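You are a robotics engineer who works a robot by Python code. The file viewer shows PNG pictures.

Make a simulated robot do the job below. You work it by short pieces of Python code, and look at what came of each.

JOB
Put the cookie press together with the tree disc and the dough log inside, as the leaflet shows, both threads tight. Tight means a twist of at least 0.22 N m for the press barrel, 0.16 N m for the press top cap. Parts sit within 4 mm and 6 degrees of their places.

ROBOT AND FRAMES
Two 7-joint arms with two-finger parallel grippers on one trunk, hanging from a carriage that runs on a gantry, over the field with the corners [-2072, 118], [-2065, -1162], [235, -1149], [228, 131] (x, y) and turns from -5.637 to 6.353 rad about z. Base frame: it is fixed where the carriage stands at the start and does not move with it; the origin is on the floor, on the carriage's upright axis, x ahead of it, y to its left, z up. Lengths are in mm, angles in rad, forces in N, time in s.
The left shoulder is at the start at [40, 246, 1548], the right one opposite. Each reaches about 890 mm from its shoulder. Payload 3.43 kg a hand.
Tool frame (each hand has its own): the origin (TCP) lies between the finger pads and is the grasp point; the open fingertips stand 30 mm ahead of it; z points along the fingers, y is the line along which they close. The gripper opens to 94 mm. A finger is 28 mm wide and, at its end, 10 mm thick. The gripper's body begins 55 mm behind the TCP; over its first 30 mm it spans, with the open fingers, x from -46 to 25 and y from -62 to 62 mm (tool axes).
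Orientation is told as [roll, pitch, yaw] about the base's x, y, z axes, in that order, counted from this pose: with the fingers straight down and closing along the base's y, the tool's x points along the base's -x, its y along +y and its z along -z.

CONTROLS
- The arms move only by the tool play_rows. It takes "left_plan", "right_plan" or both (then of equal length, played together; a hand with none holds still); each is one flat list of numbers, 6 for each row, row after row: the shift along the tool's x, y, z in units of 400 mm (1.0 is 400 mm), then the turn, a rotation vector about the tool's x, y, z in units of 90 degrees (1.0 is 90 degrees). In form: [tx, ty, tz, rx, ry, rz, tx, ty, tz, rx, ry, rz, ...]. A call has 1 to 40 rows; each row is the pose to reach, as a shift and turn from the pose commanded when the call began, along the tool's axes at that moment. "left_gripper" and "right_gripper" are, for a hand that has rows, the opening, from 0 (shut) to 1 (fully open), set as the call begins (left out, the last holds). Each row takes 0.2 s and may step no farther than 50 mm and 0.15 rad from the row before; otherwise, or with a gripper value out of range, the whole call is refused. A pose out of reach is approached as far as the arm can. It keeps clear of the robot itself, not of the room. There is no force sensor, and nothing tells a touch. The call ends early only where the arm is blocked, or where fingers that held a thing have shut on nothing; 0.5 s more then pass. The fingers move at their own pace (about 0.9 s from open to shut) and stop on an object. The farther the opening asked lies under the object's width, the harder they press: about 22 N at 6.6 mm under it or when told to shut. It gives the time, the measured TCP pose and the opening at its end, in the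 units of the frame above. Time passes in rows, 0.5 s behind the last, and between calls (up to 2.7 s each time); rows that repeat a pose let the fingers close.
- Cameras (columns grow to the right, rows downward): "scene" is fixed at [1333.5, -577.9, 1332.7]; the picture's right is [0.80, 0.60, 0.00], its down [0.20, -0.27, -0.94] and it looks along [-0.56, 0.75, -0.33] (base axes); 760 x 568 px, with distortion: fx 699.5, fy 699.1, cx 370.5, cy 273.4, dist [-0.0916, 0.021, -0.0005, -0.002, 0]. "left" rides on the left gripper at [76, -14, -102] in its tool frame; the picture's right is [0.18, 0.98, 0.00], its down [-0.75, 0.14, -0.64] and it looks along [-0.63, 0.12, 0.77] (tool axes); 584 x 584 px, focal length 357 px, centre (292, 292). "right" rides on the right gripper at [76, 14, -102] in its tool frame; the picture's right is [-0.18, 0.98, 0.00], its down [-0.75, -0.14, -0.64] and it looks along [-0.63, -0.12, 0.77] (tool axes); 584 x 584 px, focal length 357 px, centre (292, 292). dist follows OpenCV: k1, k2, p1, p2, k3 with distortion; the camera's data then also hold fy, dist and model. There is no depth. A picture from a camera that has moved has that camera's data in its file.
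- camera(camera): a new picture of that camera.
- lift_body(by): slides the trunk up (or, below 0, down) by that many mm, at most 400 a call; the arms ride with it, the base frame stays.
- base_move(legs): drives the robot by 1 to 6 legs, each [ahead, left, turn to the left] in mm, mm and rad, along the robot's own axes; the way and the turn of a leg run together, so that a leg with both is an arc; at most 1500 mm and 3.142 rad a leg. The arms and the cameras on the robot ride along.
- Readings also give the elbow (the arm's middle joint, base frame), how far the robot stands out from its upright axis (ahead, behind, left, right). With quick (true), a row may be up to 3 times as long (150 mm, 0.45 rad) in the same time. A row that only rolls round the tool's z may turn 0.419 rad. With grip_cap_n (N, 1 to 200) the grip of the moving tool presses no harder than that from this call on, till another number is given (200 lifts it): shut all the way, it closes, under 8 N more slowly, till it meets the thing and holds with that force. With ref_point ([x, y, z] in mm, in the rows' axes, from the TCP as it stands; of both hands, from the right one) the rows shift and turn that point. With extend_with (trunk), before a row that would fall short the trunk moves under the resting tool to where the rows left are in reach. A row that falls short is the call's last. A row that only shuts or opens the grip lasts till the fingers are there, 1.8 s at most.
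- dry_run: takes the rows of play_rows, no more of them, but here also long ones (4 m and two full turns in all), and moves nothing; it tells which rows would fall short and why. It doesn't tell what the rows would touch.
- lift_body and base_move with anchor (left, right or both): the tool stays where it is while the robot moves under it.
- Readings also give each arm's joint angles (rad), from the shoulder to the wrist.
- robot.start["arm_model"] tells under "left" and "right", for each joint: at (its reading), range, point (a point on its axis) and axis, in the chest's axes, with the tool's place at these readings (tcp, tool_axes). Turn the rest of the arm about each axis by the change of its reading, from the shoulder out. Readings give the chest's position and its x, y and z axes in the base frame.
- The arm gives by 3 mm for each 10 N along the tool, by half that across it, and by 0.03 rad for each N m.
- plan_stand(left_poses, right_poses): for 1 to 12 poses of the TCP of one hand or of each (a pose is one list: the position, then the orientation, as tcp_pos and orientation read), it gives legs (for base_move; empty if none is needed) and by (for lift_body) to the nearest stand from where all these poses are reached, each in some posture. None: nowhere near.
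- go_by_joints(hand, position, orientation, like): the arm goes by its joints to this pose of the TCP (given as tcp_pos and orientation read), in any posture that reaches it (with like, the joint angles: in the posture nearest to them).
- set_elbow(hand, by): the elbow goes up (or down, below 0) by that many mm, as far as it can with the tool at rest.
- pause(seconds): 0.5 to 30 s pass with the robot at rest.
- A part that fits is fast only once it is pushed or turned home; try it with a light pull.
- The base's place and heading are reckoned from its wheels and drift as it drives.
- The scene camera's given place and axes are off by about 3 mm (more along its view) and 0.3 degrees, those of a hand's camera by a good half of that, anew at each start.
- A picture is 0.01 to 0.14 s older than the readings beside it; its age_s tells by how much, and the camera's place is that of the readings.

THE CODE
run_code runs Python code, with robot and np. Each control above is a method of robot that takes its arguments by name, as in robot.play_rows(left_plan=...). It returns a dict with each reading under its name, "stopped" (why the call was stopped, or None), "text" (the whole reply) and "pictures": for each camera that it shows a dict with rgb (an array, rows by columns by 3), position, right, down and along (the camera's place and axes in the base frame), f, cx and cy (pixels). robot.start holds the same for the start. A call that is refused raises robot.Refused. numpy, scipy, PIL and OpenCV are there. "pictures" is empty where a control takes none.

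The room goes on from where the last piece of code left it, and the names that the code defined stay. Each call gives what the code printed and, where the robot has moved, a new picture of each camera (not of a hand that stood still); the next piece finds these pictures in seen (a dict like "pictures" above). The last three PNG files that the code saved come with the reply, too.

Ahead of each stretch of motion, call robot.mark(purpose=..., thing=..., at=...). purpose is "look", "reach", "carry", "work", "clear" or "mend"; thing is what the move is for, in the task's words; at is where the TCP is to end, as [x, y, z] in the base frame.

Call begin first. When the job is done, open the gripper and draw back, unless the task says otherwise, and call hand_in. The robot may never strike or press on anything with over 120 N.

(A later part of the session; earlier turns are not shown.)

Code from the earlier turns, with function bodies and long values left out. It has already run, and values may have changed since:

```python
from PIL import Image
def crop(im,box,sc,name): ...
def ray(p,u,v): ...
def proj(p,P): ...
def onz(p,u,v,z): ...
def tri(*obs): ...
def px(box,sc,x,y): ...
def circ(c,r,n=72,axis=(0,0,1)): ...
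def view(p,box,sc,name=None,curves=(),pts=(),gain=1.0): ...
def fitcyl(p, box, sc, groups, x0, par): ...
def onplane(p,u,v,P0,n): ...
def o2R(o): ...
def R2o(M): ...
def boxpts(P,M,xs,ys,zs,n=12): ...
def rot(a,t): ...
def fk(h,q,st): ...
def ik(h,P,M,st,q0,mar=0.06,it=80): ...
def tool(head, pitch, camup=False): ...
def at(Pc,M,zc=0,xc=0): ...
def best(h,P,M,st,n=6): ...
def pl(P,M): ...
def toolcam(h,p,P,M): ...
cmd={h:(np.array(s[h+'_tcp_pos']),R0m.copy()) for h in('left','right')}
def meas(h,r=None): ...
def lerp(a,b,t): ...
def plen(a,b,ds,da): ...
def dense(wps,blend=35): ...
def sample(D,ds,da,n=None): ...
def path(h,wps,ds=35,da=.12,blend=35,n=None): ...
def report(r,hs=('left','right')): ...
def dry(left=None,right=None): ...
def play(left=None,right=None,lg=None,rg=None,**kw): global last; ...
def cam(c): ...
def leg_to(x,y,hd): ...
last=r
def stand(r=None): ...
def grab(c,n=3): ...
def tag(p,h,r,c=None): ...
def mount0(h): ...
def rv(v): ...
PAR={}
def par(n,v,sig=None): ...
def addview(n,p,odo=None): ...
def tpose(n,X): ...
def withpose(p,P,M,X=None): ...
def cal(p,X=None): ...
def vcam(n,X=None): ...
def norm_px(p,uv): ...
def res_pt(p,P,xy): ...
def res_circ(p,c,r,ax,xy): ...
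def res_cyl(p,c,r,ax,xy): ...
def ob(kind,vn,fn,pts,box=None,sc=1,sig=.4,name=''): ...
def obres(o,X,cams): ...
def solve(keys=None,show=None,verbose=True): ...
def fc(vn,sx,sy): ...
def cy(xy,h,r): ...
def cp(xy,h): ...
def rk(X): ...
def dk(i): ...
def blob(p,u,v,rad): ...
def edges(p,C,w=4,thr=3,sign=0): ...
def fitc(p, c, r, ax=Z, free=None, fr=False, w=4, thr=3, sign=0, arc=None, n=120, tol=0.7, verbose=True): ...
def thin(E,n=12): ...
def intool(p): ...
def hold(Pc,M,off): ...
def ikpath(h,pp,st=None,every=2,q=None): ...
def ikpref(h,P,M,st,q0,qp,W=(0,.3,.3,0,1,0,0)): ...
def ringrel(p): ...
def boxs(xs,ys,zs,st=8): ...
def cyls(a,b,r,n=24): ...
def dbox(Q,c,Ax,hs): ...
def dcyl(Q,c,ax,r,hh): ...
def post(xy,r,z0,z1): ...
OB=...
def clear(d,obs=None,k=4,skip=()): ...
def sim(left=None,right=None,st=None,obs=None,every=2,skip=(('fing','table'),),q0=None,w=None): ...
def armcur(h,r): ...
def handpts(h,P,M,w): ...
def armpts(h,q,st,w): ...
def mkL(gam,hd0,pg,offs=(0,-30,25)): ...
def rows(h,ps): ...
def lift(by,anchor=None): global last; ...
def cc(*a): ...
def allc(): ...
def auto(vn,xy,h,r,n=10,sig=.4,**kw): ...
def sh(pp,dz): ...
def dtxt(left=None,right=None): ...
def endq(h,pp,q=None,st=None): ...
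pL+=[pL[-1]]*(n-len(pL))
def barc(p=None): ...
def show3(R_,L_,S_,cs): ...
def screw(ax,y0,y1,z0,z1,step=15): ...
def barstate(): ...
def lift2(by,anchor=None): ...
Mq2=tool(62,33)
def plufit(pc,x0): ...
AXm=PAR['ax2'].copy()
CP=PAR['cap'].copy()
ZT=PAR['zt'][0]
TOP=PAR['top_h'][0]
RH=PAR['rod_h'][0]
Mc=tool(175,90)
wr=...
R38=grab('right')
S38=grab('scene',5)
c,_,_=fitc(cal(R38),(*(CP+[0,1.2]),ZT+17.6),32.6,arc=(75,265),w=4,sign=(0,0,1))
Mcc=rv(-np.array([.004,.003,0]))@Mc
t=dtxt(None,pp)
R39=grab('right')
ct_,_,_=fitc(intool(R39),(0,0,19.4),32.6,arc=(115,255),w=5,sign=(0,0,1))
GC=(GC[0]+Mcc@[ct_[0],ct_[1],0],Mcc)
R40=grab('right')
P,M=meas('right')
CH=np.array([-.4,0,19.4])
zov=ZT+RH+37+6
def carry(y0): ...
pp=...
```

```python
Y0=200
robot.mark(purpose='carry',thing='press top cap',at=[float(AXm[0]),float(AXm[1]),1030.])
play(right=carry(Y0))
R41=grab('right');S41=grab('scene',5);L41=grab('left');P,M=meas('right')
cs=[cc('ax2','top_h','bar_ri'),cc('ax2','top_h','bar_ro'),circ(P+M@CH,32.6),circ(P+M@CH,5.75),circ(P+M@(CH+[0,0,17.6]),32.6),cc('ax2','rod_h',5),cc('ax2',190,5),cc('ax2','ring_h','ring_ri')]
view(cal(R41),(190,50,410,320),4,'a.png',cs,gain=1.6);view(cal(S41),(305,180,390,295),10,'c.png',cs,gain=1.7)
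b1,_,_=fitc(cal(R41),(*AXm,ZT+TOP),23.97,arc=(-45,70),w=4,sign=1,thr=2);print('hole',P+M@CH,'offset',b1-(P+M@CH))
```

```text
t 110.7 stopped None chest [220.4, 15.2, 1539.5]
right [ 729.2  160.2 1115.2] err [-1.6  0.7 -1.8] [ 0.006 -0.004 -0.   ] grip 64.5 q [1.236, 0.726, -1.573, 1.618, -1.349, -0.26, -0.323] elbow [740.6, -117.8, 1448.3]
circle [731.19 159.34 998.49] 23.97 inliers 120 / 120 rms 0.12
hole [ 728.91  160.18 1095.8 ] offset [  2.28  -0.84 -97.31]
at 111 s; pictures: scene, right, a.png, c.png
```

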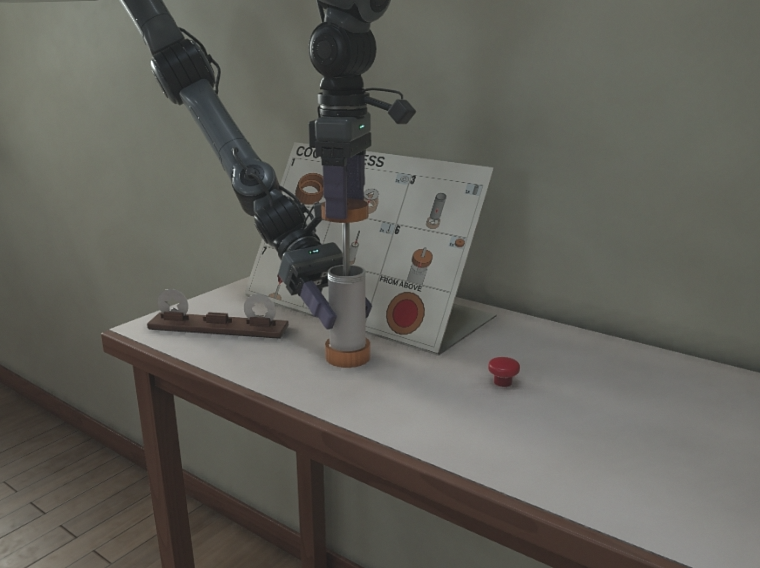

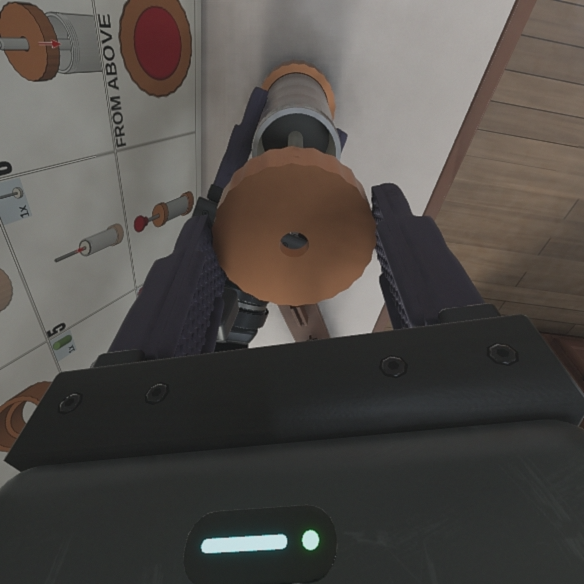

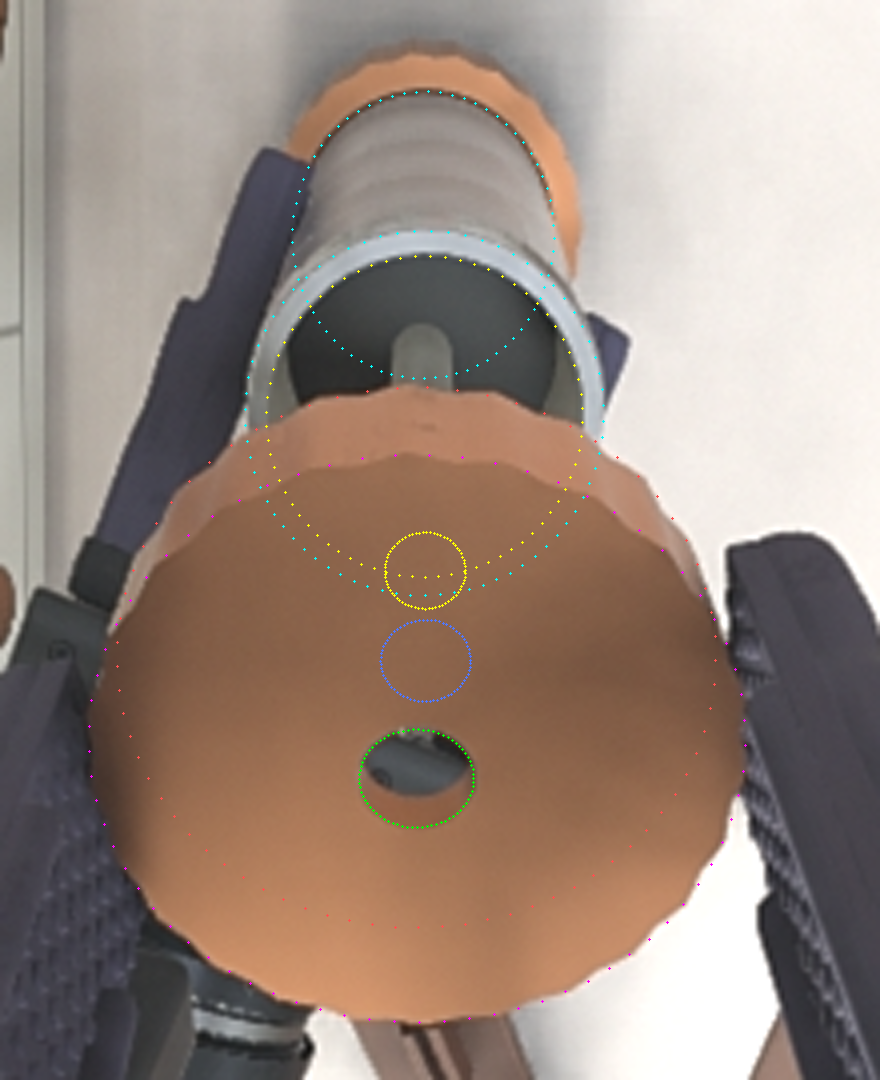

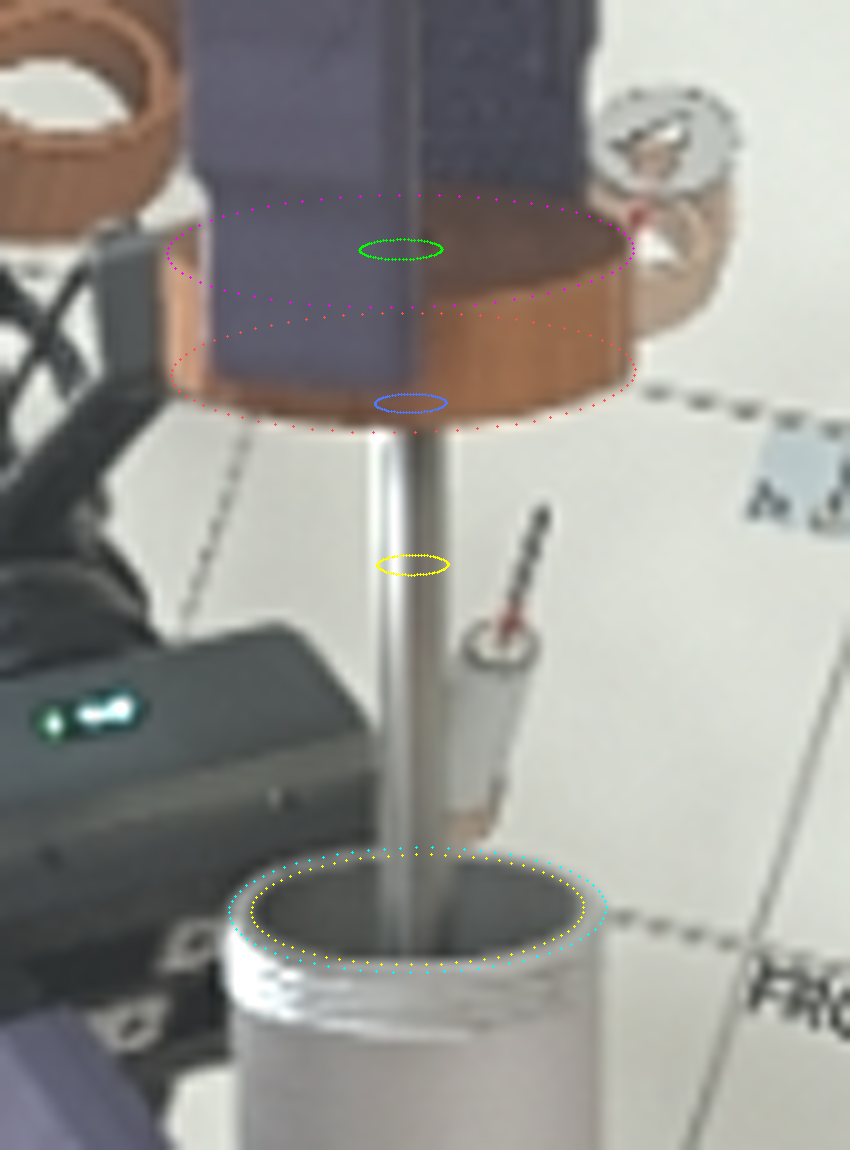

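```python
import inspect
print(cmd['right'][0], meas('right')[0])
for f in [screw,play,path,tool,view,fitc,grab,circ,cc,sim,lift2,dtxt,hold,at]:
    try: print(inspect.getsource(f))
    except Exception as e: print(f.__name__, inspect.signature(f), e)
print(PAR)
```

```text
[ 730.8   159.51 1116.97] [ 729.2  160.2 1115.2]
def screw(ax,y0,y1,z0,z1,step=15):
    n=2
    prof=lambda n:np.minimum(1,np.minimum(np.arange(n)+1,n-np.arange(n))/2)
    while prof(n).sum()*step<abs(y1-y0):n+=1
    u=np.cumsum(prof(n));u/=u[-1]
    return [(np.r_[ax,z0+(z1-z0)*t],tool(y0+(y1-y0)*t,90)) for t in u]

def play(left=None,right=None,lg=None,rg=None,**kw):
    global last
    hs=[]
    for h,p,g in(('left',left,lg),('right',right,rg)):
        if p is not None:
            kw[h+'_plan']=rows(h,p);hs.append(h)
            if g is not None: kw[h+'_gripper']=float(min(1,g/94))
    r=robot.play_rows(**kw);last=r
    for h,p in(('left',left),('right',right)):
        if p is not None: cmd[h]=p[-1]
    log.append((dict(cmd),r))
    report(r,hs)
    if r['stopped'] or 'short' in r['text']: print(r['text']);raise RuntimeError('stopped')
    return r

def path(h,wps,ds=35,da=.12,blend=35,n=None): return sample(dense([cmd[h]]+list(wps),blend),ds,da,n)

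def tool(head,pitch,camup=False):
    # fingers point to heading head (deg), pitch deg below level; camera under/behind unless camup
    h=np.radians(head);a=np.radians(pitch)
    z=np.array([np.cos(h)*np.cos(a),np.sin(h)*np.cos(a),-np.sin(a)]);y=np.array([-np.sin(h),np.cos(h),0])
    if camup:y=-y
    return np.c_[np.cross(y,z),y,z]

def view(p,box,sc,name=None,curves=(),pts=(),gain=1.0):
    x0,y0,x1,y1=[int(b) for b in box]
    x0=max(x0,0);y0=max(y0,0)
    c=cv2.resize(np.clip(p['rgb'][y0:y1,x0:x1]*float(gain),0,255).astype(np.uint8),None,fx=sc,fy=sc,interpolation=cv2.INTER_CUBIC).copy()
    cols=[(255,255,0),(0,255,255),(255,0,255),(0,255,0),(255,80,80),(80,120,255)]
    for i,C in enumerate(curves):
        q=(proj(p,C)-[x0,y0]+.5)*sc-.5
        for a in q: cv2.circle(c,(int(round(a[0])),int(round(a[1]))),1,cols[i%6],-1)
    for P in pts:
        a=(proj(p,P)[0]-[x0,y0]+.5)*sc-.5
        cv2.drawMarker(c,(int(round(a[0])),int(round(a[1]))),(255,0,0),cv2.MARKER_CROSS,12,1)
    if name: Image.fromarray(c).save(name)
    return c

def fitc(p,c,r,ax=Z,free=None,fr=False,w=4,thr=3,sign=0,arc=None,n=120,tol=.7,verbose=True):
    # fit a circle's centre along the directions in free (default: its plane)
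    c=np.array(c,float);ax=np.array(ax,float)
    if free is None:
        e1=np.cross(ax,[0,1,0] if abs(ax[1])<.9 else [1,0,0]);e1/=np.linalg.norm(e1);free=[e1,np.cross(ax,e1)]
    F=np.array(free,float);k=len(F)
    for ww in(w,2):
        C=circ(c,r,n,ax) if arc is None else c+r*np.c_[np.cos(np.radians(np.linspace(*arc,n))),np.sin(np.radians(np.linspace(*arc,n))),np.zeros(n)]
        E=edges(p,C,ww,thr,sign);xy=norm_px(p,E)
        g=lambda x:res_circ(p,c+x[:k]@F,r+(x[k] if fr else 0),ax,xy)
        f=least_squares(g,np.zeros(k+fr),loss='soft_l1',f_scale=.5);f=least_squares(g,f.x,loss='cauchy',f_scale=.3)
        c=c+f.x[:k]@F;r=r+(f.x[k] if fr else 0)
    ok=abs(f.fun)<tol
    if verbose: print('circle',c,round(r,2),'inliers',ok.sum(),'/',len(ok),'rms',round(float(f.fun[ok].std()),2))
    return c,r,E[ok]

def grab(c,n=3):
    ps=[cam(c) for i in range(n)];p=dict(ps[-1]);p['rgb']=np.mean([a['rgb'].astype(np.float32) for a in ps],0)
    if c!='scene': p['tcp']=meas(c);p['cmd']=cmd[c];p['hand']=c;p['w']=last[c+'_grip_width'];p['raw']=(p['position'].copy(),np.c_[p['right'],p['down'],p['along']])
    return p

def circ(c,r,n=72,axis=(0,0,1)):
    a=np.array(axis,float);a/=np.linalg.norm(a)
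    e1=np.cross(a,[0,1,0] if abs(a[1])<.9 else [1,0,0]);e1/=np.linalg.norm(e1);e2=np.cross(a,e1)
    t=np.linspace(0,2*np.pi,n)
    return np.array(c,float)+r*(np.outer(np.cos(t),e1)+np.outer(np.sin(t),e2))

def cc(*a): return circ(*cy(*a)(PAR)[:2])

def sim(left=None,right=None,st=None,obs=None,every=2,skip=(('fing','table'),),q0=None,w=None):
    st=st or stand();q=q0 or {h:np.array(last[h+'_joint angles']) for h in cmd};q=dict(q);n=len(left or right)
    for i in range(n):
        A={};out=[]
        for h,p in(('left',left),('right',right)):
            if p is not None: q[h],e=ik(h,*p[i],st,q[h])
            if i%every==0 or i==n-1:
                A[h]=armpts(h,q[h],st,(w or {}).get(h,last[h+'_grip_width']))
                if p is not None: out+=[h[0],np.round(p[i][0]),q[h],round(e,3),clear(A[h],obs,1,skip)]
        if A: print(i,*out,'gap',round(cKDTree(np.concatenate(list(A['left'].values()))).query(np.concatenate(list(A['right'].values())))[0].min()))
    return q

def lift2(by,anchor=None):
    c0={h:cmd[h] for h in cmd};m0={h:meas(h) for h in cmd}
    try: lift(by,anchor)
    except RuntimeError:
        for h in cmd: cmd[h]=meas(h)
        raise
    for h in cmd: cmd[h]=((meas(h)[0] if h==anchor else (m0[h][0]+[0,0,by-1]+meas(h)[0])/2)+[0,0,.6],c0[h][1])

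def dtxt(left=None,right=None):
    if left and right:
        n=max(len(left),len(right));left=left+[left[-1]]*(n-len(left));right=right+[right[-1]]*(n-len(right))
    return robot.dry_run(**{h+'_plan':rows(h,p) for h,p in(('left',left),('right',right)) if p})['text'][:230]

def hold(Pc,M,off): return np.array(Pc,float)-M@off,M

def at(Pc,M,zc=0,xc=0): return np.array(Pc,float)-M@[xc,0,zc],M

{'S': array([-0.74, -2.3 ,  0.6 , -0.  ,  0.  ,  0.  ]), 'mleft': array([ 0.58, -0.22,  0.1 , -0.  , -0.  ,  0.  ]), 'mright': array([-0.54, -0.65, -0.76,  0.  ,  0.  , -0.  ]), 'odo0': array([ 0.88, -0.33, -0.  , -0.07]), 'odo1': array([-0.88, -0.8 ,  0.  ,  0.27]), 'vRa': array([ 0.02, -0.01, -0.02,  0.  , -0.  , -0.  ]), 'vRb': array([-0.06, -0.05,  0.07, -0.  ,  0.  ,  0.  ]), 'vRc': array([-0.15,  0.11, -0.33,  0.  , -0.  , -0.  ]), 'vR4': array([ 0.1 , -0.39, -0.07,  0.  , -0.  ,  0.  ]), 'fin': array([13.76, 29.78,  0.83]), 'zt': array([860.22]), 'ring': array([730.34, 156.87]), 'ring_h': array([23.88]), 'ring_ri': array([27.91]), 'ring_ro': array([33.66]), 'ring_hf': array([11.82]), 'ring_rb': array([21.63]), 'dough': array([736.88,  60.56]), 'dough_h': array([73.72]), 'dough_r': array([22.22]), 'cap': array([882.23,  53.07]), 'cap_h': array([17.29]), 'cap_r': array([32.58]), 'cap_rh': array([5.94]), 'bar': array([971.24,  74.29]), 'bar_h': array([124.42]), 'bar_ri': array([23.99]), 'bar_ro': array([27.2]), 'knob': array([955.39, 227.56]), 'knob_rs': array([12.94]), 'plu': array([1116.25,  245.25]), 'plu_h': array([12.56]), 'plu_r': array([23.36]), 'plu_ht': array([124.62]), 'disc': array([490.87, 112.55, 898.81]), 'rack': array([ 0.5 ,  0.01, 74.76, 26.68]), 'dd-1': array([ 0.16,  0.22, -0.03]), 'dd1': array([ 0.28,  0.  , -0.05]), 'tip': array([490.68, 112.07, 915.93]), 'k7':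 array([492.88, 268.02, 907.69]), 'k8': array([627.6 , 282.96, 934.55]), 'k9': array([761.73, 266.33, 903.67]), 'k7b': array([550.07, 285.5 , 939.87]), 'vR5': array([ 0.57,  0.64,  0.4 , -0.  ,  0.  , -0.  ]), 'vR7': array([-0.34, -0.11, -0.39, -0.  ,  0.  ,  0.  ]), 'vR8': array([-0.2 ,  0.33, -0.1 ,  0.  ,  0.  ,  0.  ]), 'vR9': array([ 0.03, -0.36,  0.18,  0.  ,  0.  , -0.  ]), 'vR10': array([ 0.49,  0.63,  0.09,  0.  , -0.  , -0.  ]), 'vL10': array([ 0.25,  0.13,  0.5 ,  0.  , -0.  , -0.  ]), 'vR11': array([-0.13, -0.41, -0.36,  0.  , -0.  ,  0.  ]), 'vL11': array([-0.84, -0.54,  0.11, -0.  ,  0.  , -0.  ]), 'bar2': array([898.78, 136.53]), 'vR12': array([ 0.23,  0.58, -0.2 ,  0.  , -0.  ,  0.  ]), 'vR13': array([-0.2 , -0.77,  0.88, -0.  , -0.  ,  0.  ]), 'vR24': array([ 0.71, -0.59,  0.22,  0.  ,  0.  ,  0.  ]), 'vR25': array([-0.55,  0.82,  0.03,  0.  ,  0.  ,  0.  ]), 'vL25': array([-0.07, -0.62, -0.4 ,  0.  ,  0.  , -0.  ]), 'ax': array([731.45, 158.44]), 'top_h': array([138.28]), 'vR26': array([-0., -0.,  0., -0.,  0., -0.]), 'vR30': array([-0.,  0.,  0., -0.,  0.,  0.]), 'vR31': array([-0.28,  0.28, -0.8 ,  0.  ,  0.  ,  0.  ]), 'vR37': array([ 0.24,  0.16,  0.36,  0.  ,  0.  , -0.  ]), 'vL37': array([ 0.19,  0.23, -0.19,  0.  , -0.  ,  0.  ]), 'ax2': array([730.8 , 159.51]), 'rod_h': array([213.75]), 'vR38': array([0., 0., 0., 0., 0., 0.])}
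at 111 s; pictures: none, as the robot has not moved
```

```python
AXc=cmd['right'][0][:2]+[2.1,-0.8]
robot.mark(purpose='carry',thing='press top cap',at=[*AXc,1029])
M=tool(200,90)
pr=[(np.r_[cmd['right'][0][:2]*.3+AXc*.7,1112],M),(np.r_[AXc,1106],M),(np.r_[AXc,1102.5],M)]
play(right=pr)
pR=cal(grab('right'));pS=cal(grab('scene'))
P,Mm=meas('right')
ctop=P+Mm@CH
print(ctop)
cur=[circ(ctop,5.75,40,Mm[:,2]),circ(ctop,32.6,90,Mm[:,2]),circ(np.r_[AXm,ZT+RH-2],4.9,30),circ(np.r_[AXm,ZT+TOP],27.2)]
u=proj(pR,ctop)[0];print(u)
view(pR,(u[0]-110,u[1]-110,u[0]+110,u[1]+110),4,'a.png',cur)
u=proj(pS,ctop)[0]
view(pS,(u[0]-60,u[1]-40,u[0]+60,u[1]+110),6,'b.png',cur)
```

```text
t 111.6 stopped None chest [219.5, 15.4, 1539.1]
right [ 732.   159.4 1102.4] err [-0.9  0.7 -0.1] [ 0.006 -0.004 -0.   ] grip 64.5 q [1.262, 0.721, -1.651, 1.597, -1.285, -0.239, -0.333] elbow [744.1, -114.4, 1452.1]
[ 731.71  159.38 1083.  ]
[293.67 244.48]
at 112 s; pictures: scene, right, a.png, b.png
```

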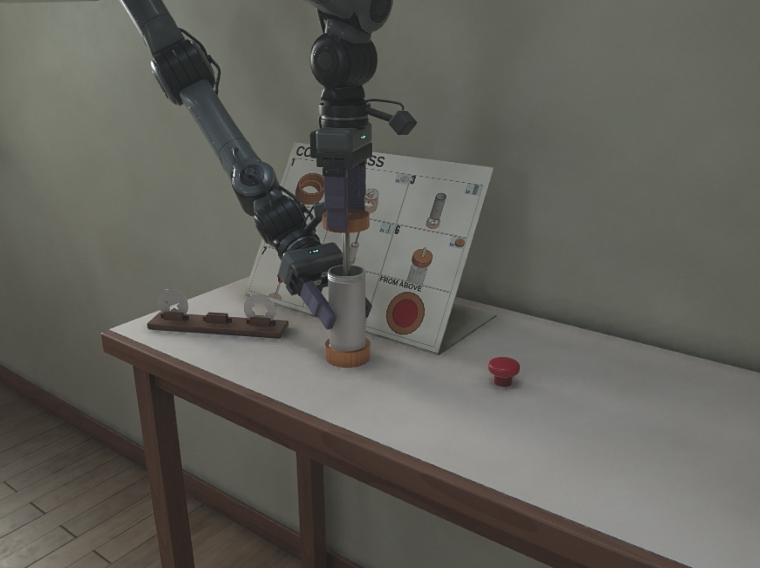

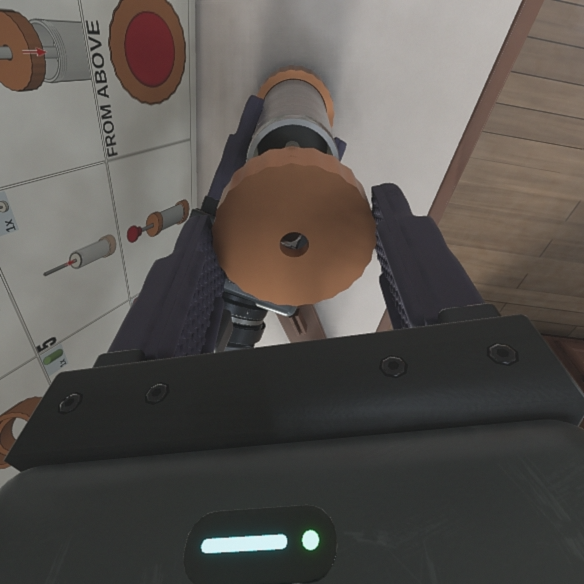

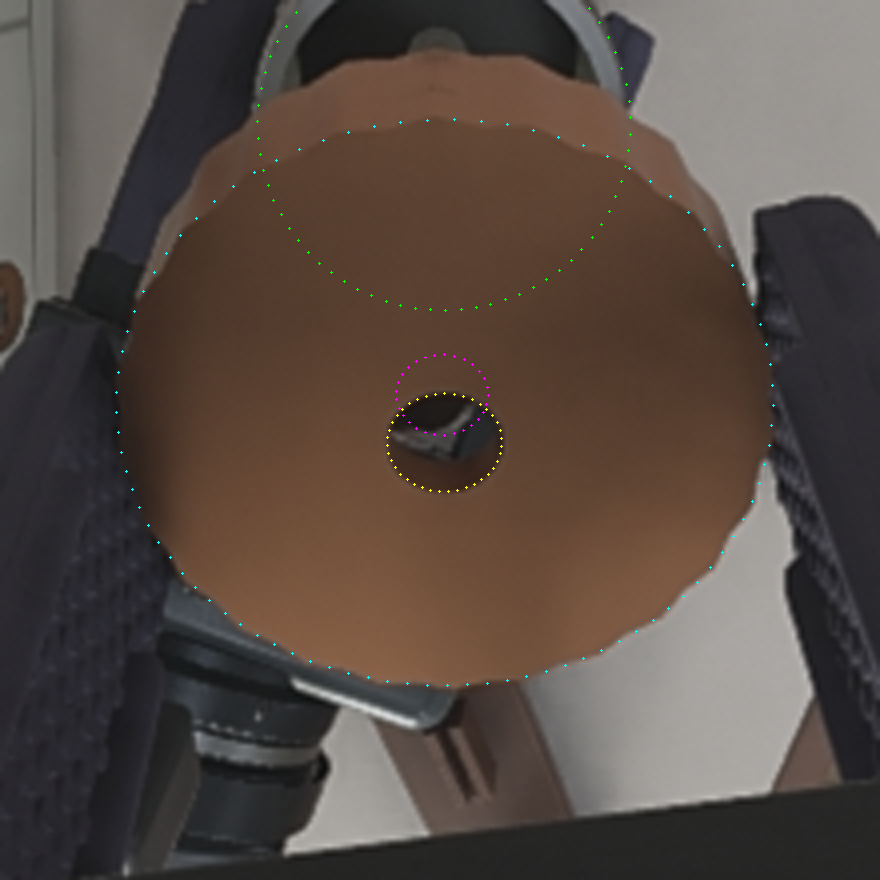

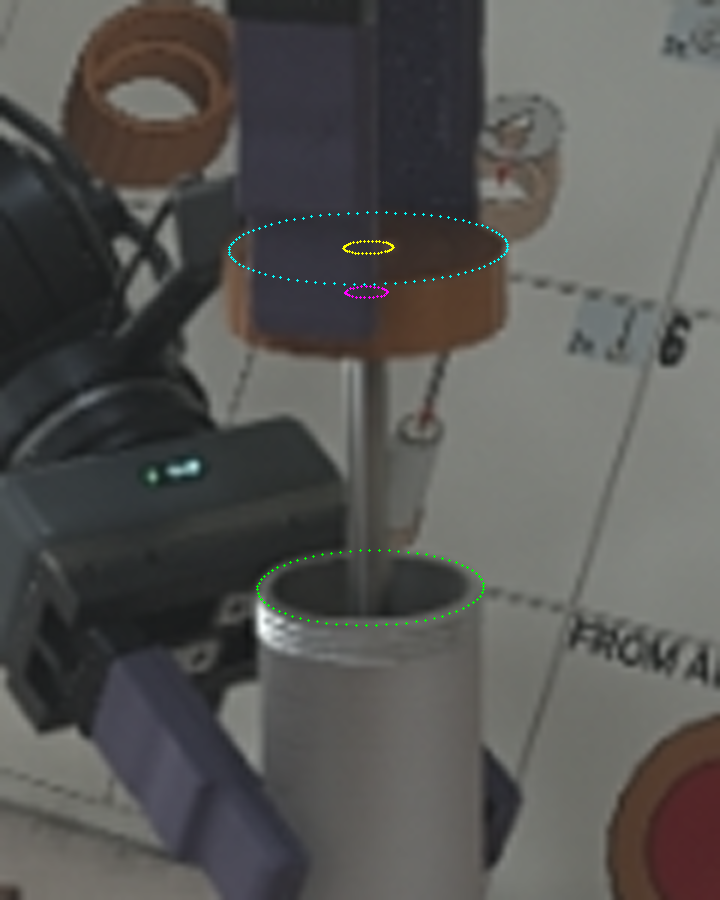

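```python
pR=cal(grab('right',8))
u=proj(pR,ctop)[0]
cur=[circ(ctop,5.75,40,Mm[:,2]),circ(ctop+6*Mm[:,2],5.75,40,Mm[:,2]),circ(np.r_[ctop[:2],ZT+RH],4.9,40)]
a=view(pR,(u[0]-22,u[1]-26,u[0]+22,u[1]+18),14,None,cur,gain=2.2);b=view(pR,(u[0]-22,u[1]-26,u[0]+22,u[1]+18),14,None,gain=2.2)
Image.fromarray(np.hstack([a,b])).save('a.png')
```

```text
at 112 s; pictures: a.png
```

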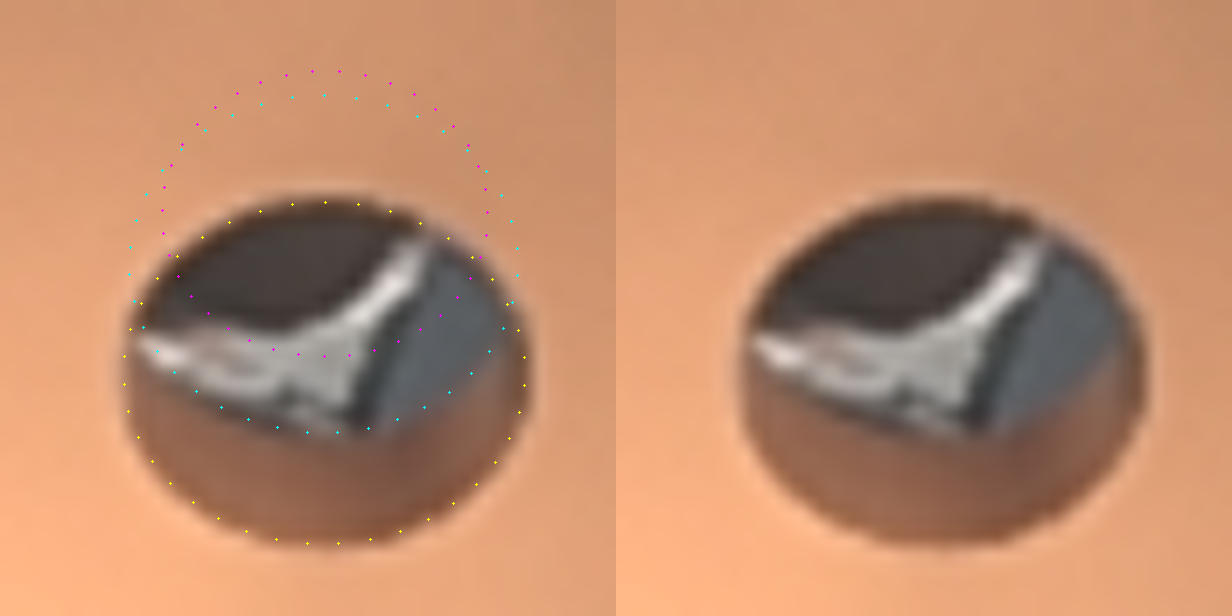

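```python
d=-np.array(pR['right'])[:2];d/=np.linalg.norm(d);print(d)
AXd=AXc+d*1.0
pr=[(np.r_[AXd,1101],M),(np.r_[AXd,1098],M),(np.r_[AXd,1095],M)]
play(right=pr)
pR=cal(grab('right',6))
P,Mm=meas('right');ctop=P+Mm@CH
u=proj(pR,ctop)[0]
cur=[circ(ctop,5.75,40,Mm[:,2]),circ(ctop+6*Mm[:,2],5.75,40,Mm[:,2]),circ(np.r_[ctop[:2],ZT+RH],4.9,40)]
a=view(pR,(u[0]-22,u[1]-26,u[0]+22,u[1]+18),14,None,cur,gain=2.2);b=view(pR,(u[0]-22,u[1]-26,u[0]+22,u[1]+18),14,None,gain=2.2)
Image.fromarray(np.hstack([a,b])).save('a.png')
```

```text
[-0.16  0.99]
t 112.5 stopped None chest [219.5, 15.4, 1539.1]
right [ 731.8  159.2 1094.7] err [-0.9 -0.5 -0.3] [ 0.006 -0.004 -0.   ] grip 64.5 q [1.248, 0.712, -1.656, 1.581, -1.269, -0.246, -0.344] elbow [740.5, -111.1, 1448.4]
at 113 s; pictures: scene, right, a.png
```

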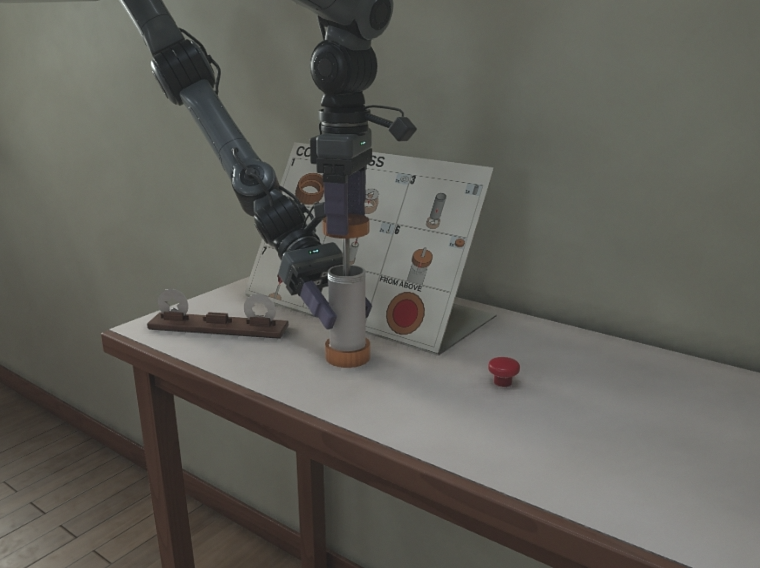

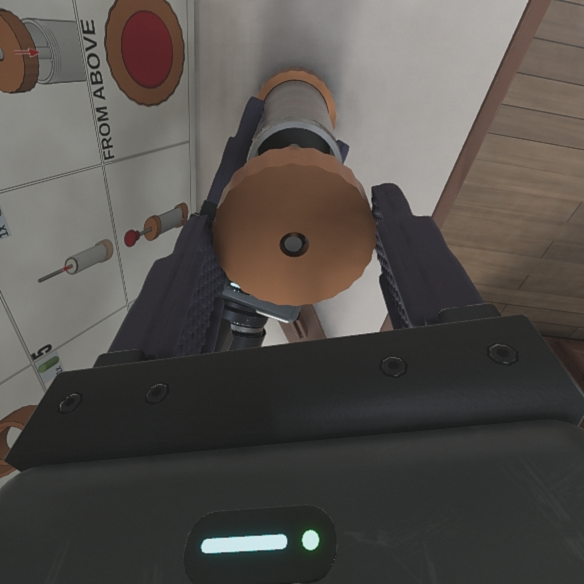

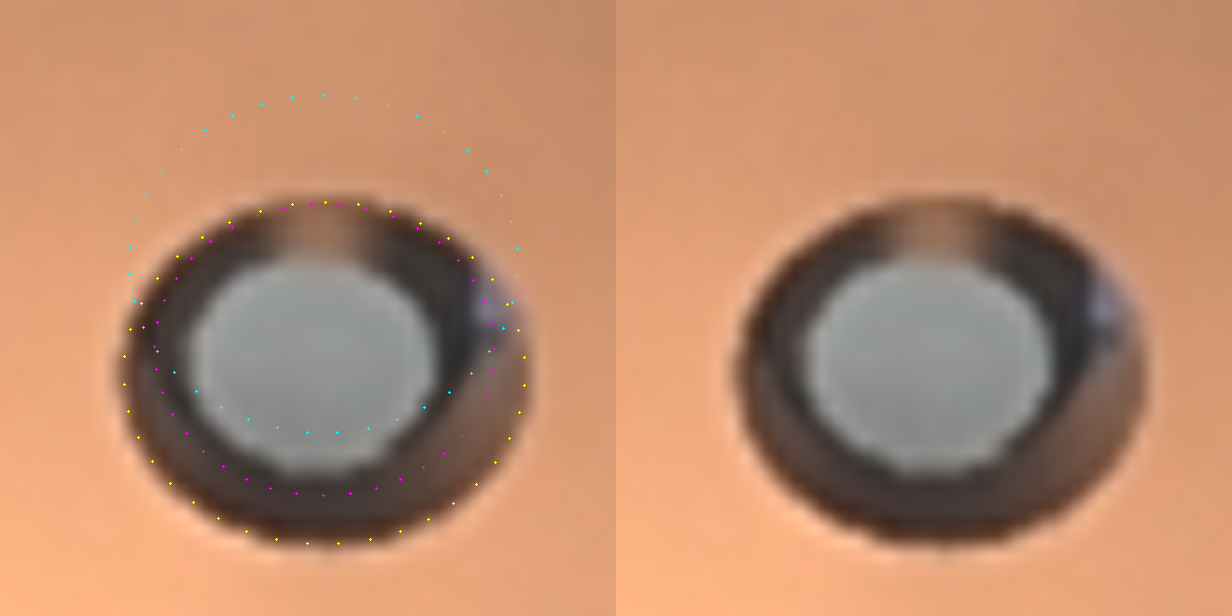

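```python
print([j['range'] for j in robot.start['arm_model']['right']['joints']] if 'joints' in robot.start['arm_model']['right'] else robot.start['arm_model']['right'].keys())
for y0 in (300,330):
    p1=screw(AXd,200,y0,1095,1038,step=20);p2=screw(AXd,y0,y0-340,1029,1026,step=22)
    print(y0,len(p1),len(p2),dtxt(right=p1+p2))
q=sim(right=p1+p2,every=2,obs={k:v for k,v in OB.items() if k in('leaf','wall')})
```

```text
dict_keys(['at', 'range', 'point', 'axis', 'slides', 'tcp', 'tool_axes'])
300 6 17 right hand would fall short: row 22, 23 (row 22: joint 5, 7 at its end (1 is at the shoulder); short by 2.0 mm and 0.244 rad; another posture of the arm reaches the last pose; with extend_with the robot looks for a place from whic
330 8 17 every row is in reach
0 r [ 733.  160. 1091.] [ 1.26  0.71 -1.68  1.57 -1.25 -0.24 -0.51] 0.001 [(134.8, 'fing', 'leaf')] gap 24
2 r [ 733.  160. 1075.] [ 1.29  0.68 -1.79  1.54 -1.17 -0.2  -1.15] 0.0 [(139.0, 'fing', 'leaf')] gap 18
4 r [ 733.  160. 1058.] [ 1.33  0.65 -1.91  1.52 -1.08 -0.16 -1.79] 0.0 [(135.4, 'cam', 'leaf')] gap 20
6 r [ 733.  160. 1042.] [ 1.38  0.61 -2.04  1.49 -0.98 -0.12 -2.4 ] 0.0 [(113.0, 'fing', 'leaf')] gap 37
8 r [ 733.  160. 1029.] [ 1.35  0.6  -2.04  1.46 -0.96 -0.12 -2.4 ] 0.0 [(107.0, 'fing', 'leaf')] gap 30
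10 r [ 733.  160. 1029.] [ 1.26  0.63 -1.88  1.44 -1.05 -0.19 -1.72] 0.0 [(120.8, 'cam', 'leaf')] gap 14
12 r [ 733.  160. 1028.] [ 1.17  0.64 -1.74  1.42 -1.12 -0.25 -1.04] 0.0 [(111.0, 'fing', 'leaf')] gap 14
14 r [ 733.  160. 1028.] [ 1.09  0.65 -1.59  1.4  -1.18 -0.32 -0.35] 0.0 [(103.7, 'fing', 'leaf')] gap 23
16 r [ 733.  160. 1027.] [ 1.    0.65 -1.46  1.39 -1.24 -0.39  0.34] 0.0 [(104.2, 'fing', 'leaf')] gap 24
18 r [ 733.  160. 1027.] [ 0.93  0.64 -1.33  1.37 -1.29 -0.46  1.04] 0.0 [(119.7, 'fing', 'leaf')] gap 17
20 r [ 733.  160. 1027.] [ 0.85  0.63 -1.2   1.35 -1.34 -0.53  1.74] 0.0 [(114.7, 'fing', 'leaf')] gap 15
22 r [ 733.  160. 1026.] [ 0.79  0.6  -1.08  1.34 -1.39 -0.6   2.44] 0.0 [(102.8, 'fing', 'leaf')] gap 20
24 r [ 733.  160. 1026.] [ 0.73  0.58 -0.98  1.32 -1.41 -0.65  2.94] 0.014 [(101.5, 'fing', 'leaf')] gap 33
at 113 s; pictures: scene
```

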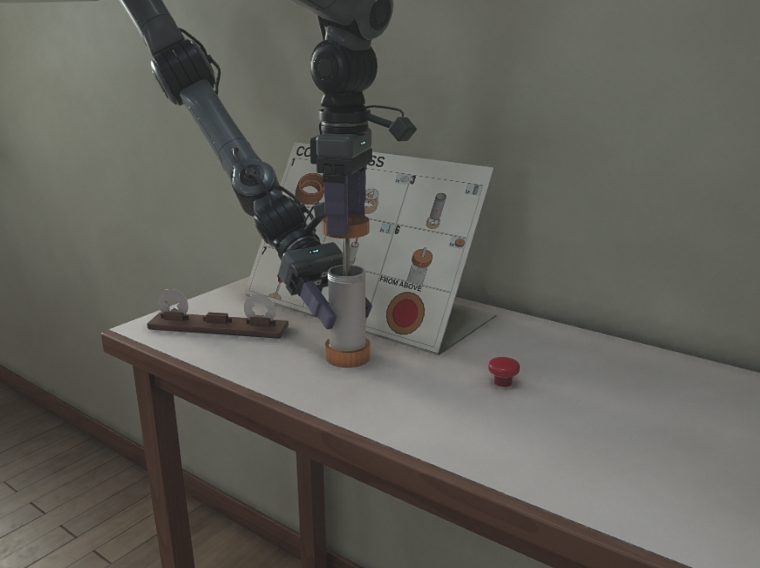

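```python
pS=cal(grab('scene',8))
st=stand()
AR=armpts('right',np.array(last['right_joint angles']),st,64.5);AL=armpts('left',np.array(last['left_joint angles']),st,53.4)
P,Mm=meas('right')
c=AR['cam'];rr=np.linalg.norm(c[:,:2]-P[:2],axis=1);print('right cam r',rr.min(),rr.max(),'dz',(c[:,2]-P[2]).min(),(c[:,2]-P[2]).max())
c=AL['cam'];rr=np.linalg.norm(c[:,:2]-P[:2],axis=1);print('left cam r',rr.min(),rr.max(),'z',c[:,2].min(),c[:,2].max())
view(pS,(220,80,430,300),4.5,'a.png',[AR['cam'],AL['cam']],gain=1.8)
view(pS,(220,80,430,300),4.5,'b.png',gain=1.8)
```

```text
right cam r 35.40915630634998 103.17169985891783 dz 93.82971934297098 148.09456398720113
left cam r 62.11579838482752 135.60053450744172 z 1039.3547859841015 1086.6122232235275
at 113 s; pictures: a.png, b.png
```

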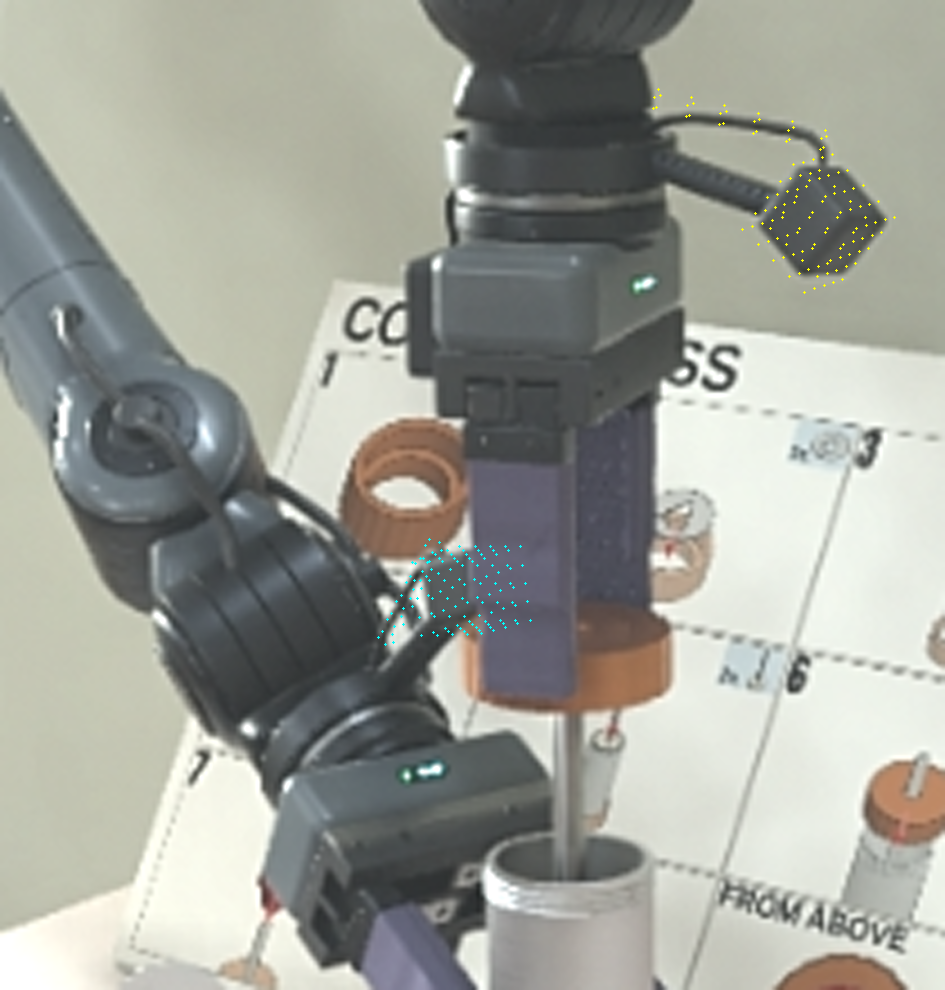

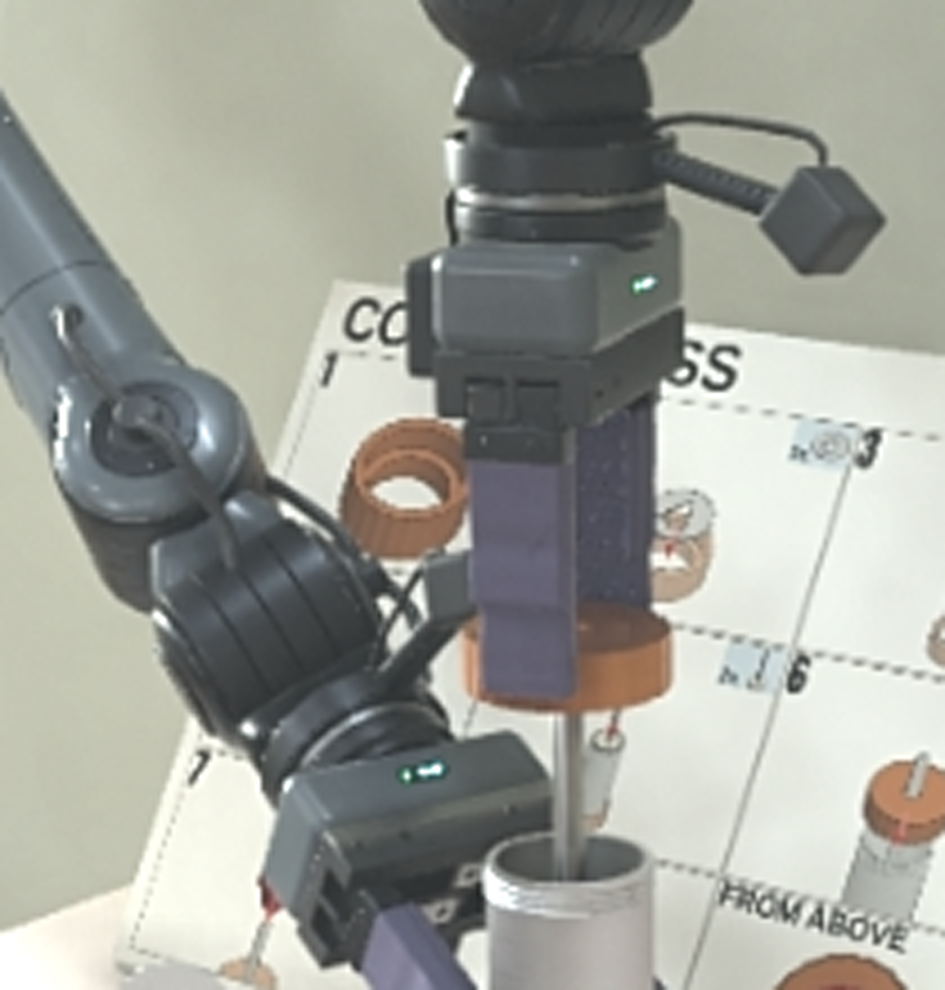

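```python
p1=screw(AXd,200,328,1095,1039,step=19)
play(right=p1)
pR=cal(grab('right',4));pL=cal(grab('left',4));pS=cal(grab('scene',4))
P,Mm=meas('right');ctop=P+Mm@CH;cbot=ctop+17.6*Mm[:,2];print(ctop,cbot)
cur=[circ(ctop,32.6,90,Mm[:,2]),circ(cbot,32.6,90,Mm[:,2]),circ(np.r_[AXm,ZT+TOP],27.2),circ(np.r_[AXm,ZT+RH],4.9,30)]
view(pL,(0,0,584,584),1.6,'a.png',cur)
view(pR,(100,30,480,400),2.4,'c.png',cur)
u=proj(pS,ctop)[0]
view(pS,(u[0]-60,u[1]-60,u[0]+60,u[1]+100),6,'b.png',cur,gain=1.5)
```

```text
Traceback (most recent call last):
  File "code76", line 2, in <module>
    play(right=p1)
    ~~~~^^^^^^^^^^
  File "code10", line 63, in play
    r=robot.play_rows(**kw);last=r
Refused: row 1 steps farther than a row can; nothing moved
at 113 s; pictures: scene
```

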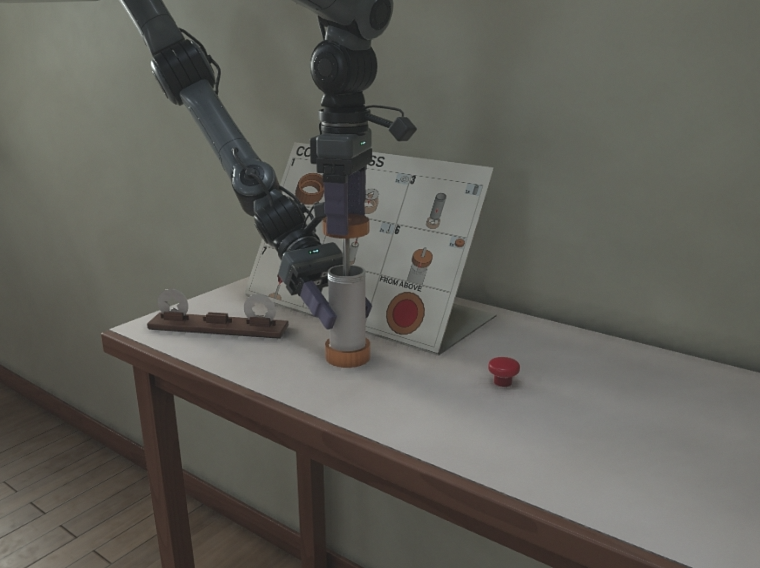

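```python
p1=screw(AXd,200,328,1095,1039,step=8.4)
play(right=p1)
pR=cal(grab('right',4));pL=cal(grab('left',4));pS=cal(grab('scene',4))
P,Mm=meas('right');ctop=P+Mm@CH;cbot=ctop+17.6*Mm[:,2];print(ctop,cbot)
cur=[circ(ctop,32.6,90,Mm[:,2]),circ(cbot,32.6,90,Mm[:,2]),circ(np.r_[AXm,ZT+TOP],27.2),circ(np.r_[AXm,ZT+RH],4.9,30)]
view(pL,(0,0,584,584),1.6,'a.png',cur)
view(pR,(100,30,480,400),2.4,'c.png',cur)
u=proj(pS,ctop)[0]
view(pS,(u[0]-60,u[1]-60,u[0]+60,u[1]+100),6,'b.png',cur,gain=1.5)
```

```text
t 116.4 stopped None chest [219.5, 15.5, 1538.9]
right [ 732.   159.3 1039.7] err [-0.7 -0.4  0.7] [0.002 0.003 0.003] grip 64.5 q [1.386, 0.602, -2.059, 1.496, -0.969, -0.106, -2.524] elbow [743.5, -74.0, 1468.6]
[ 732.29  159.12 1020.3 ] [ 732.25  159.15 1002.7 ]
at 116 s; pictures: scene, right, a.png, c.png, b.png
```

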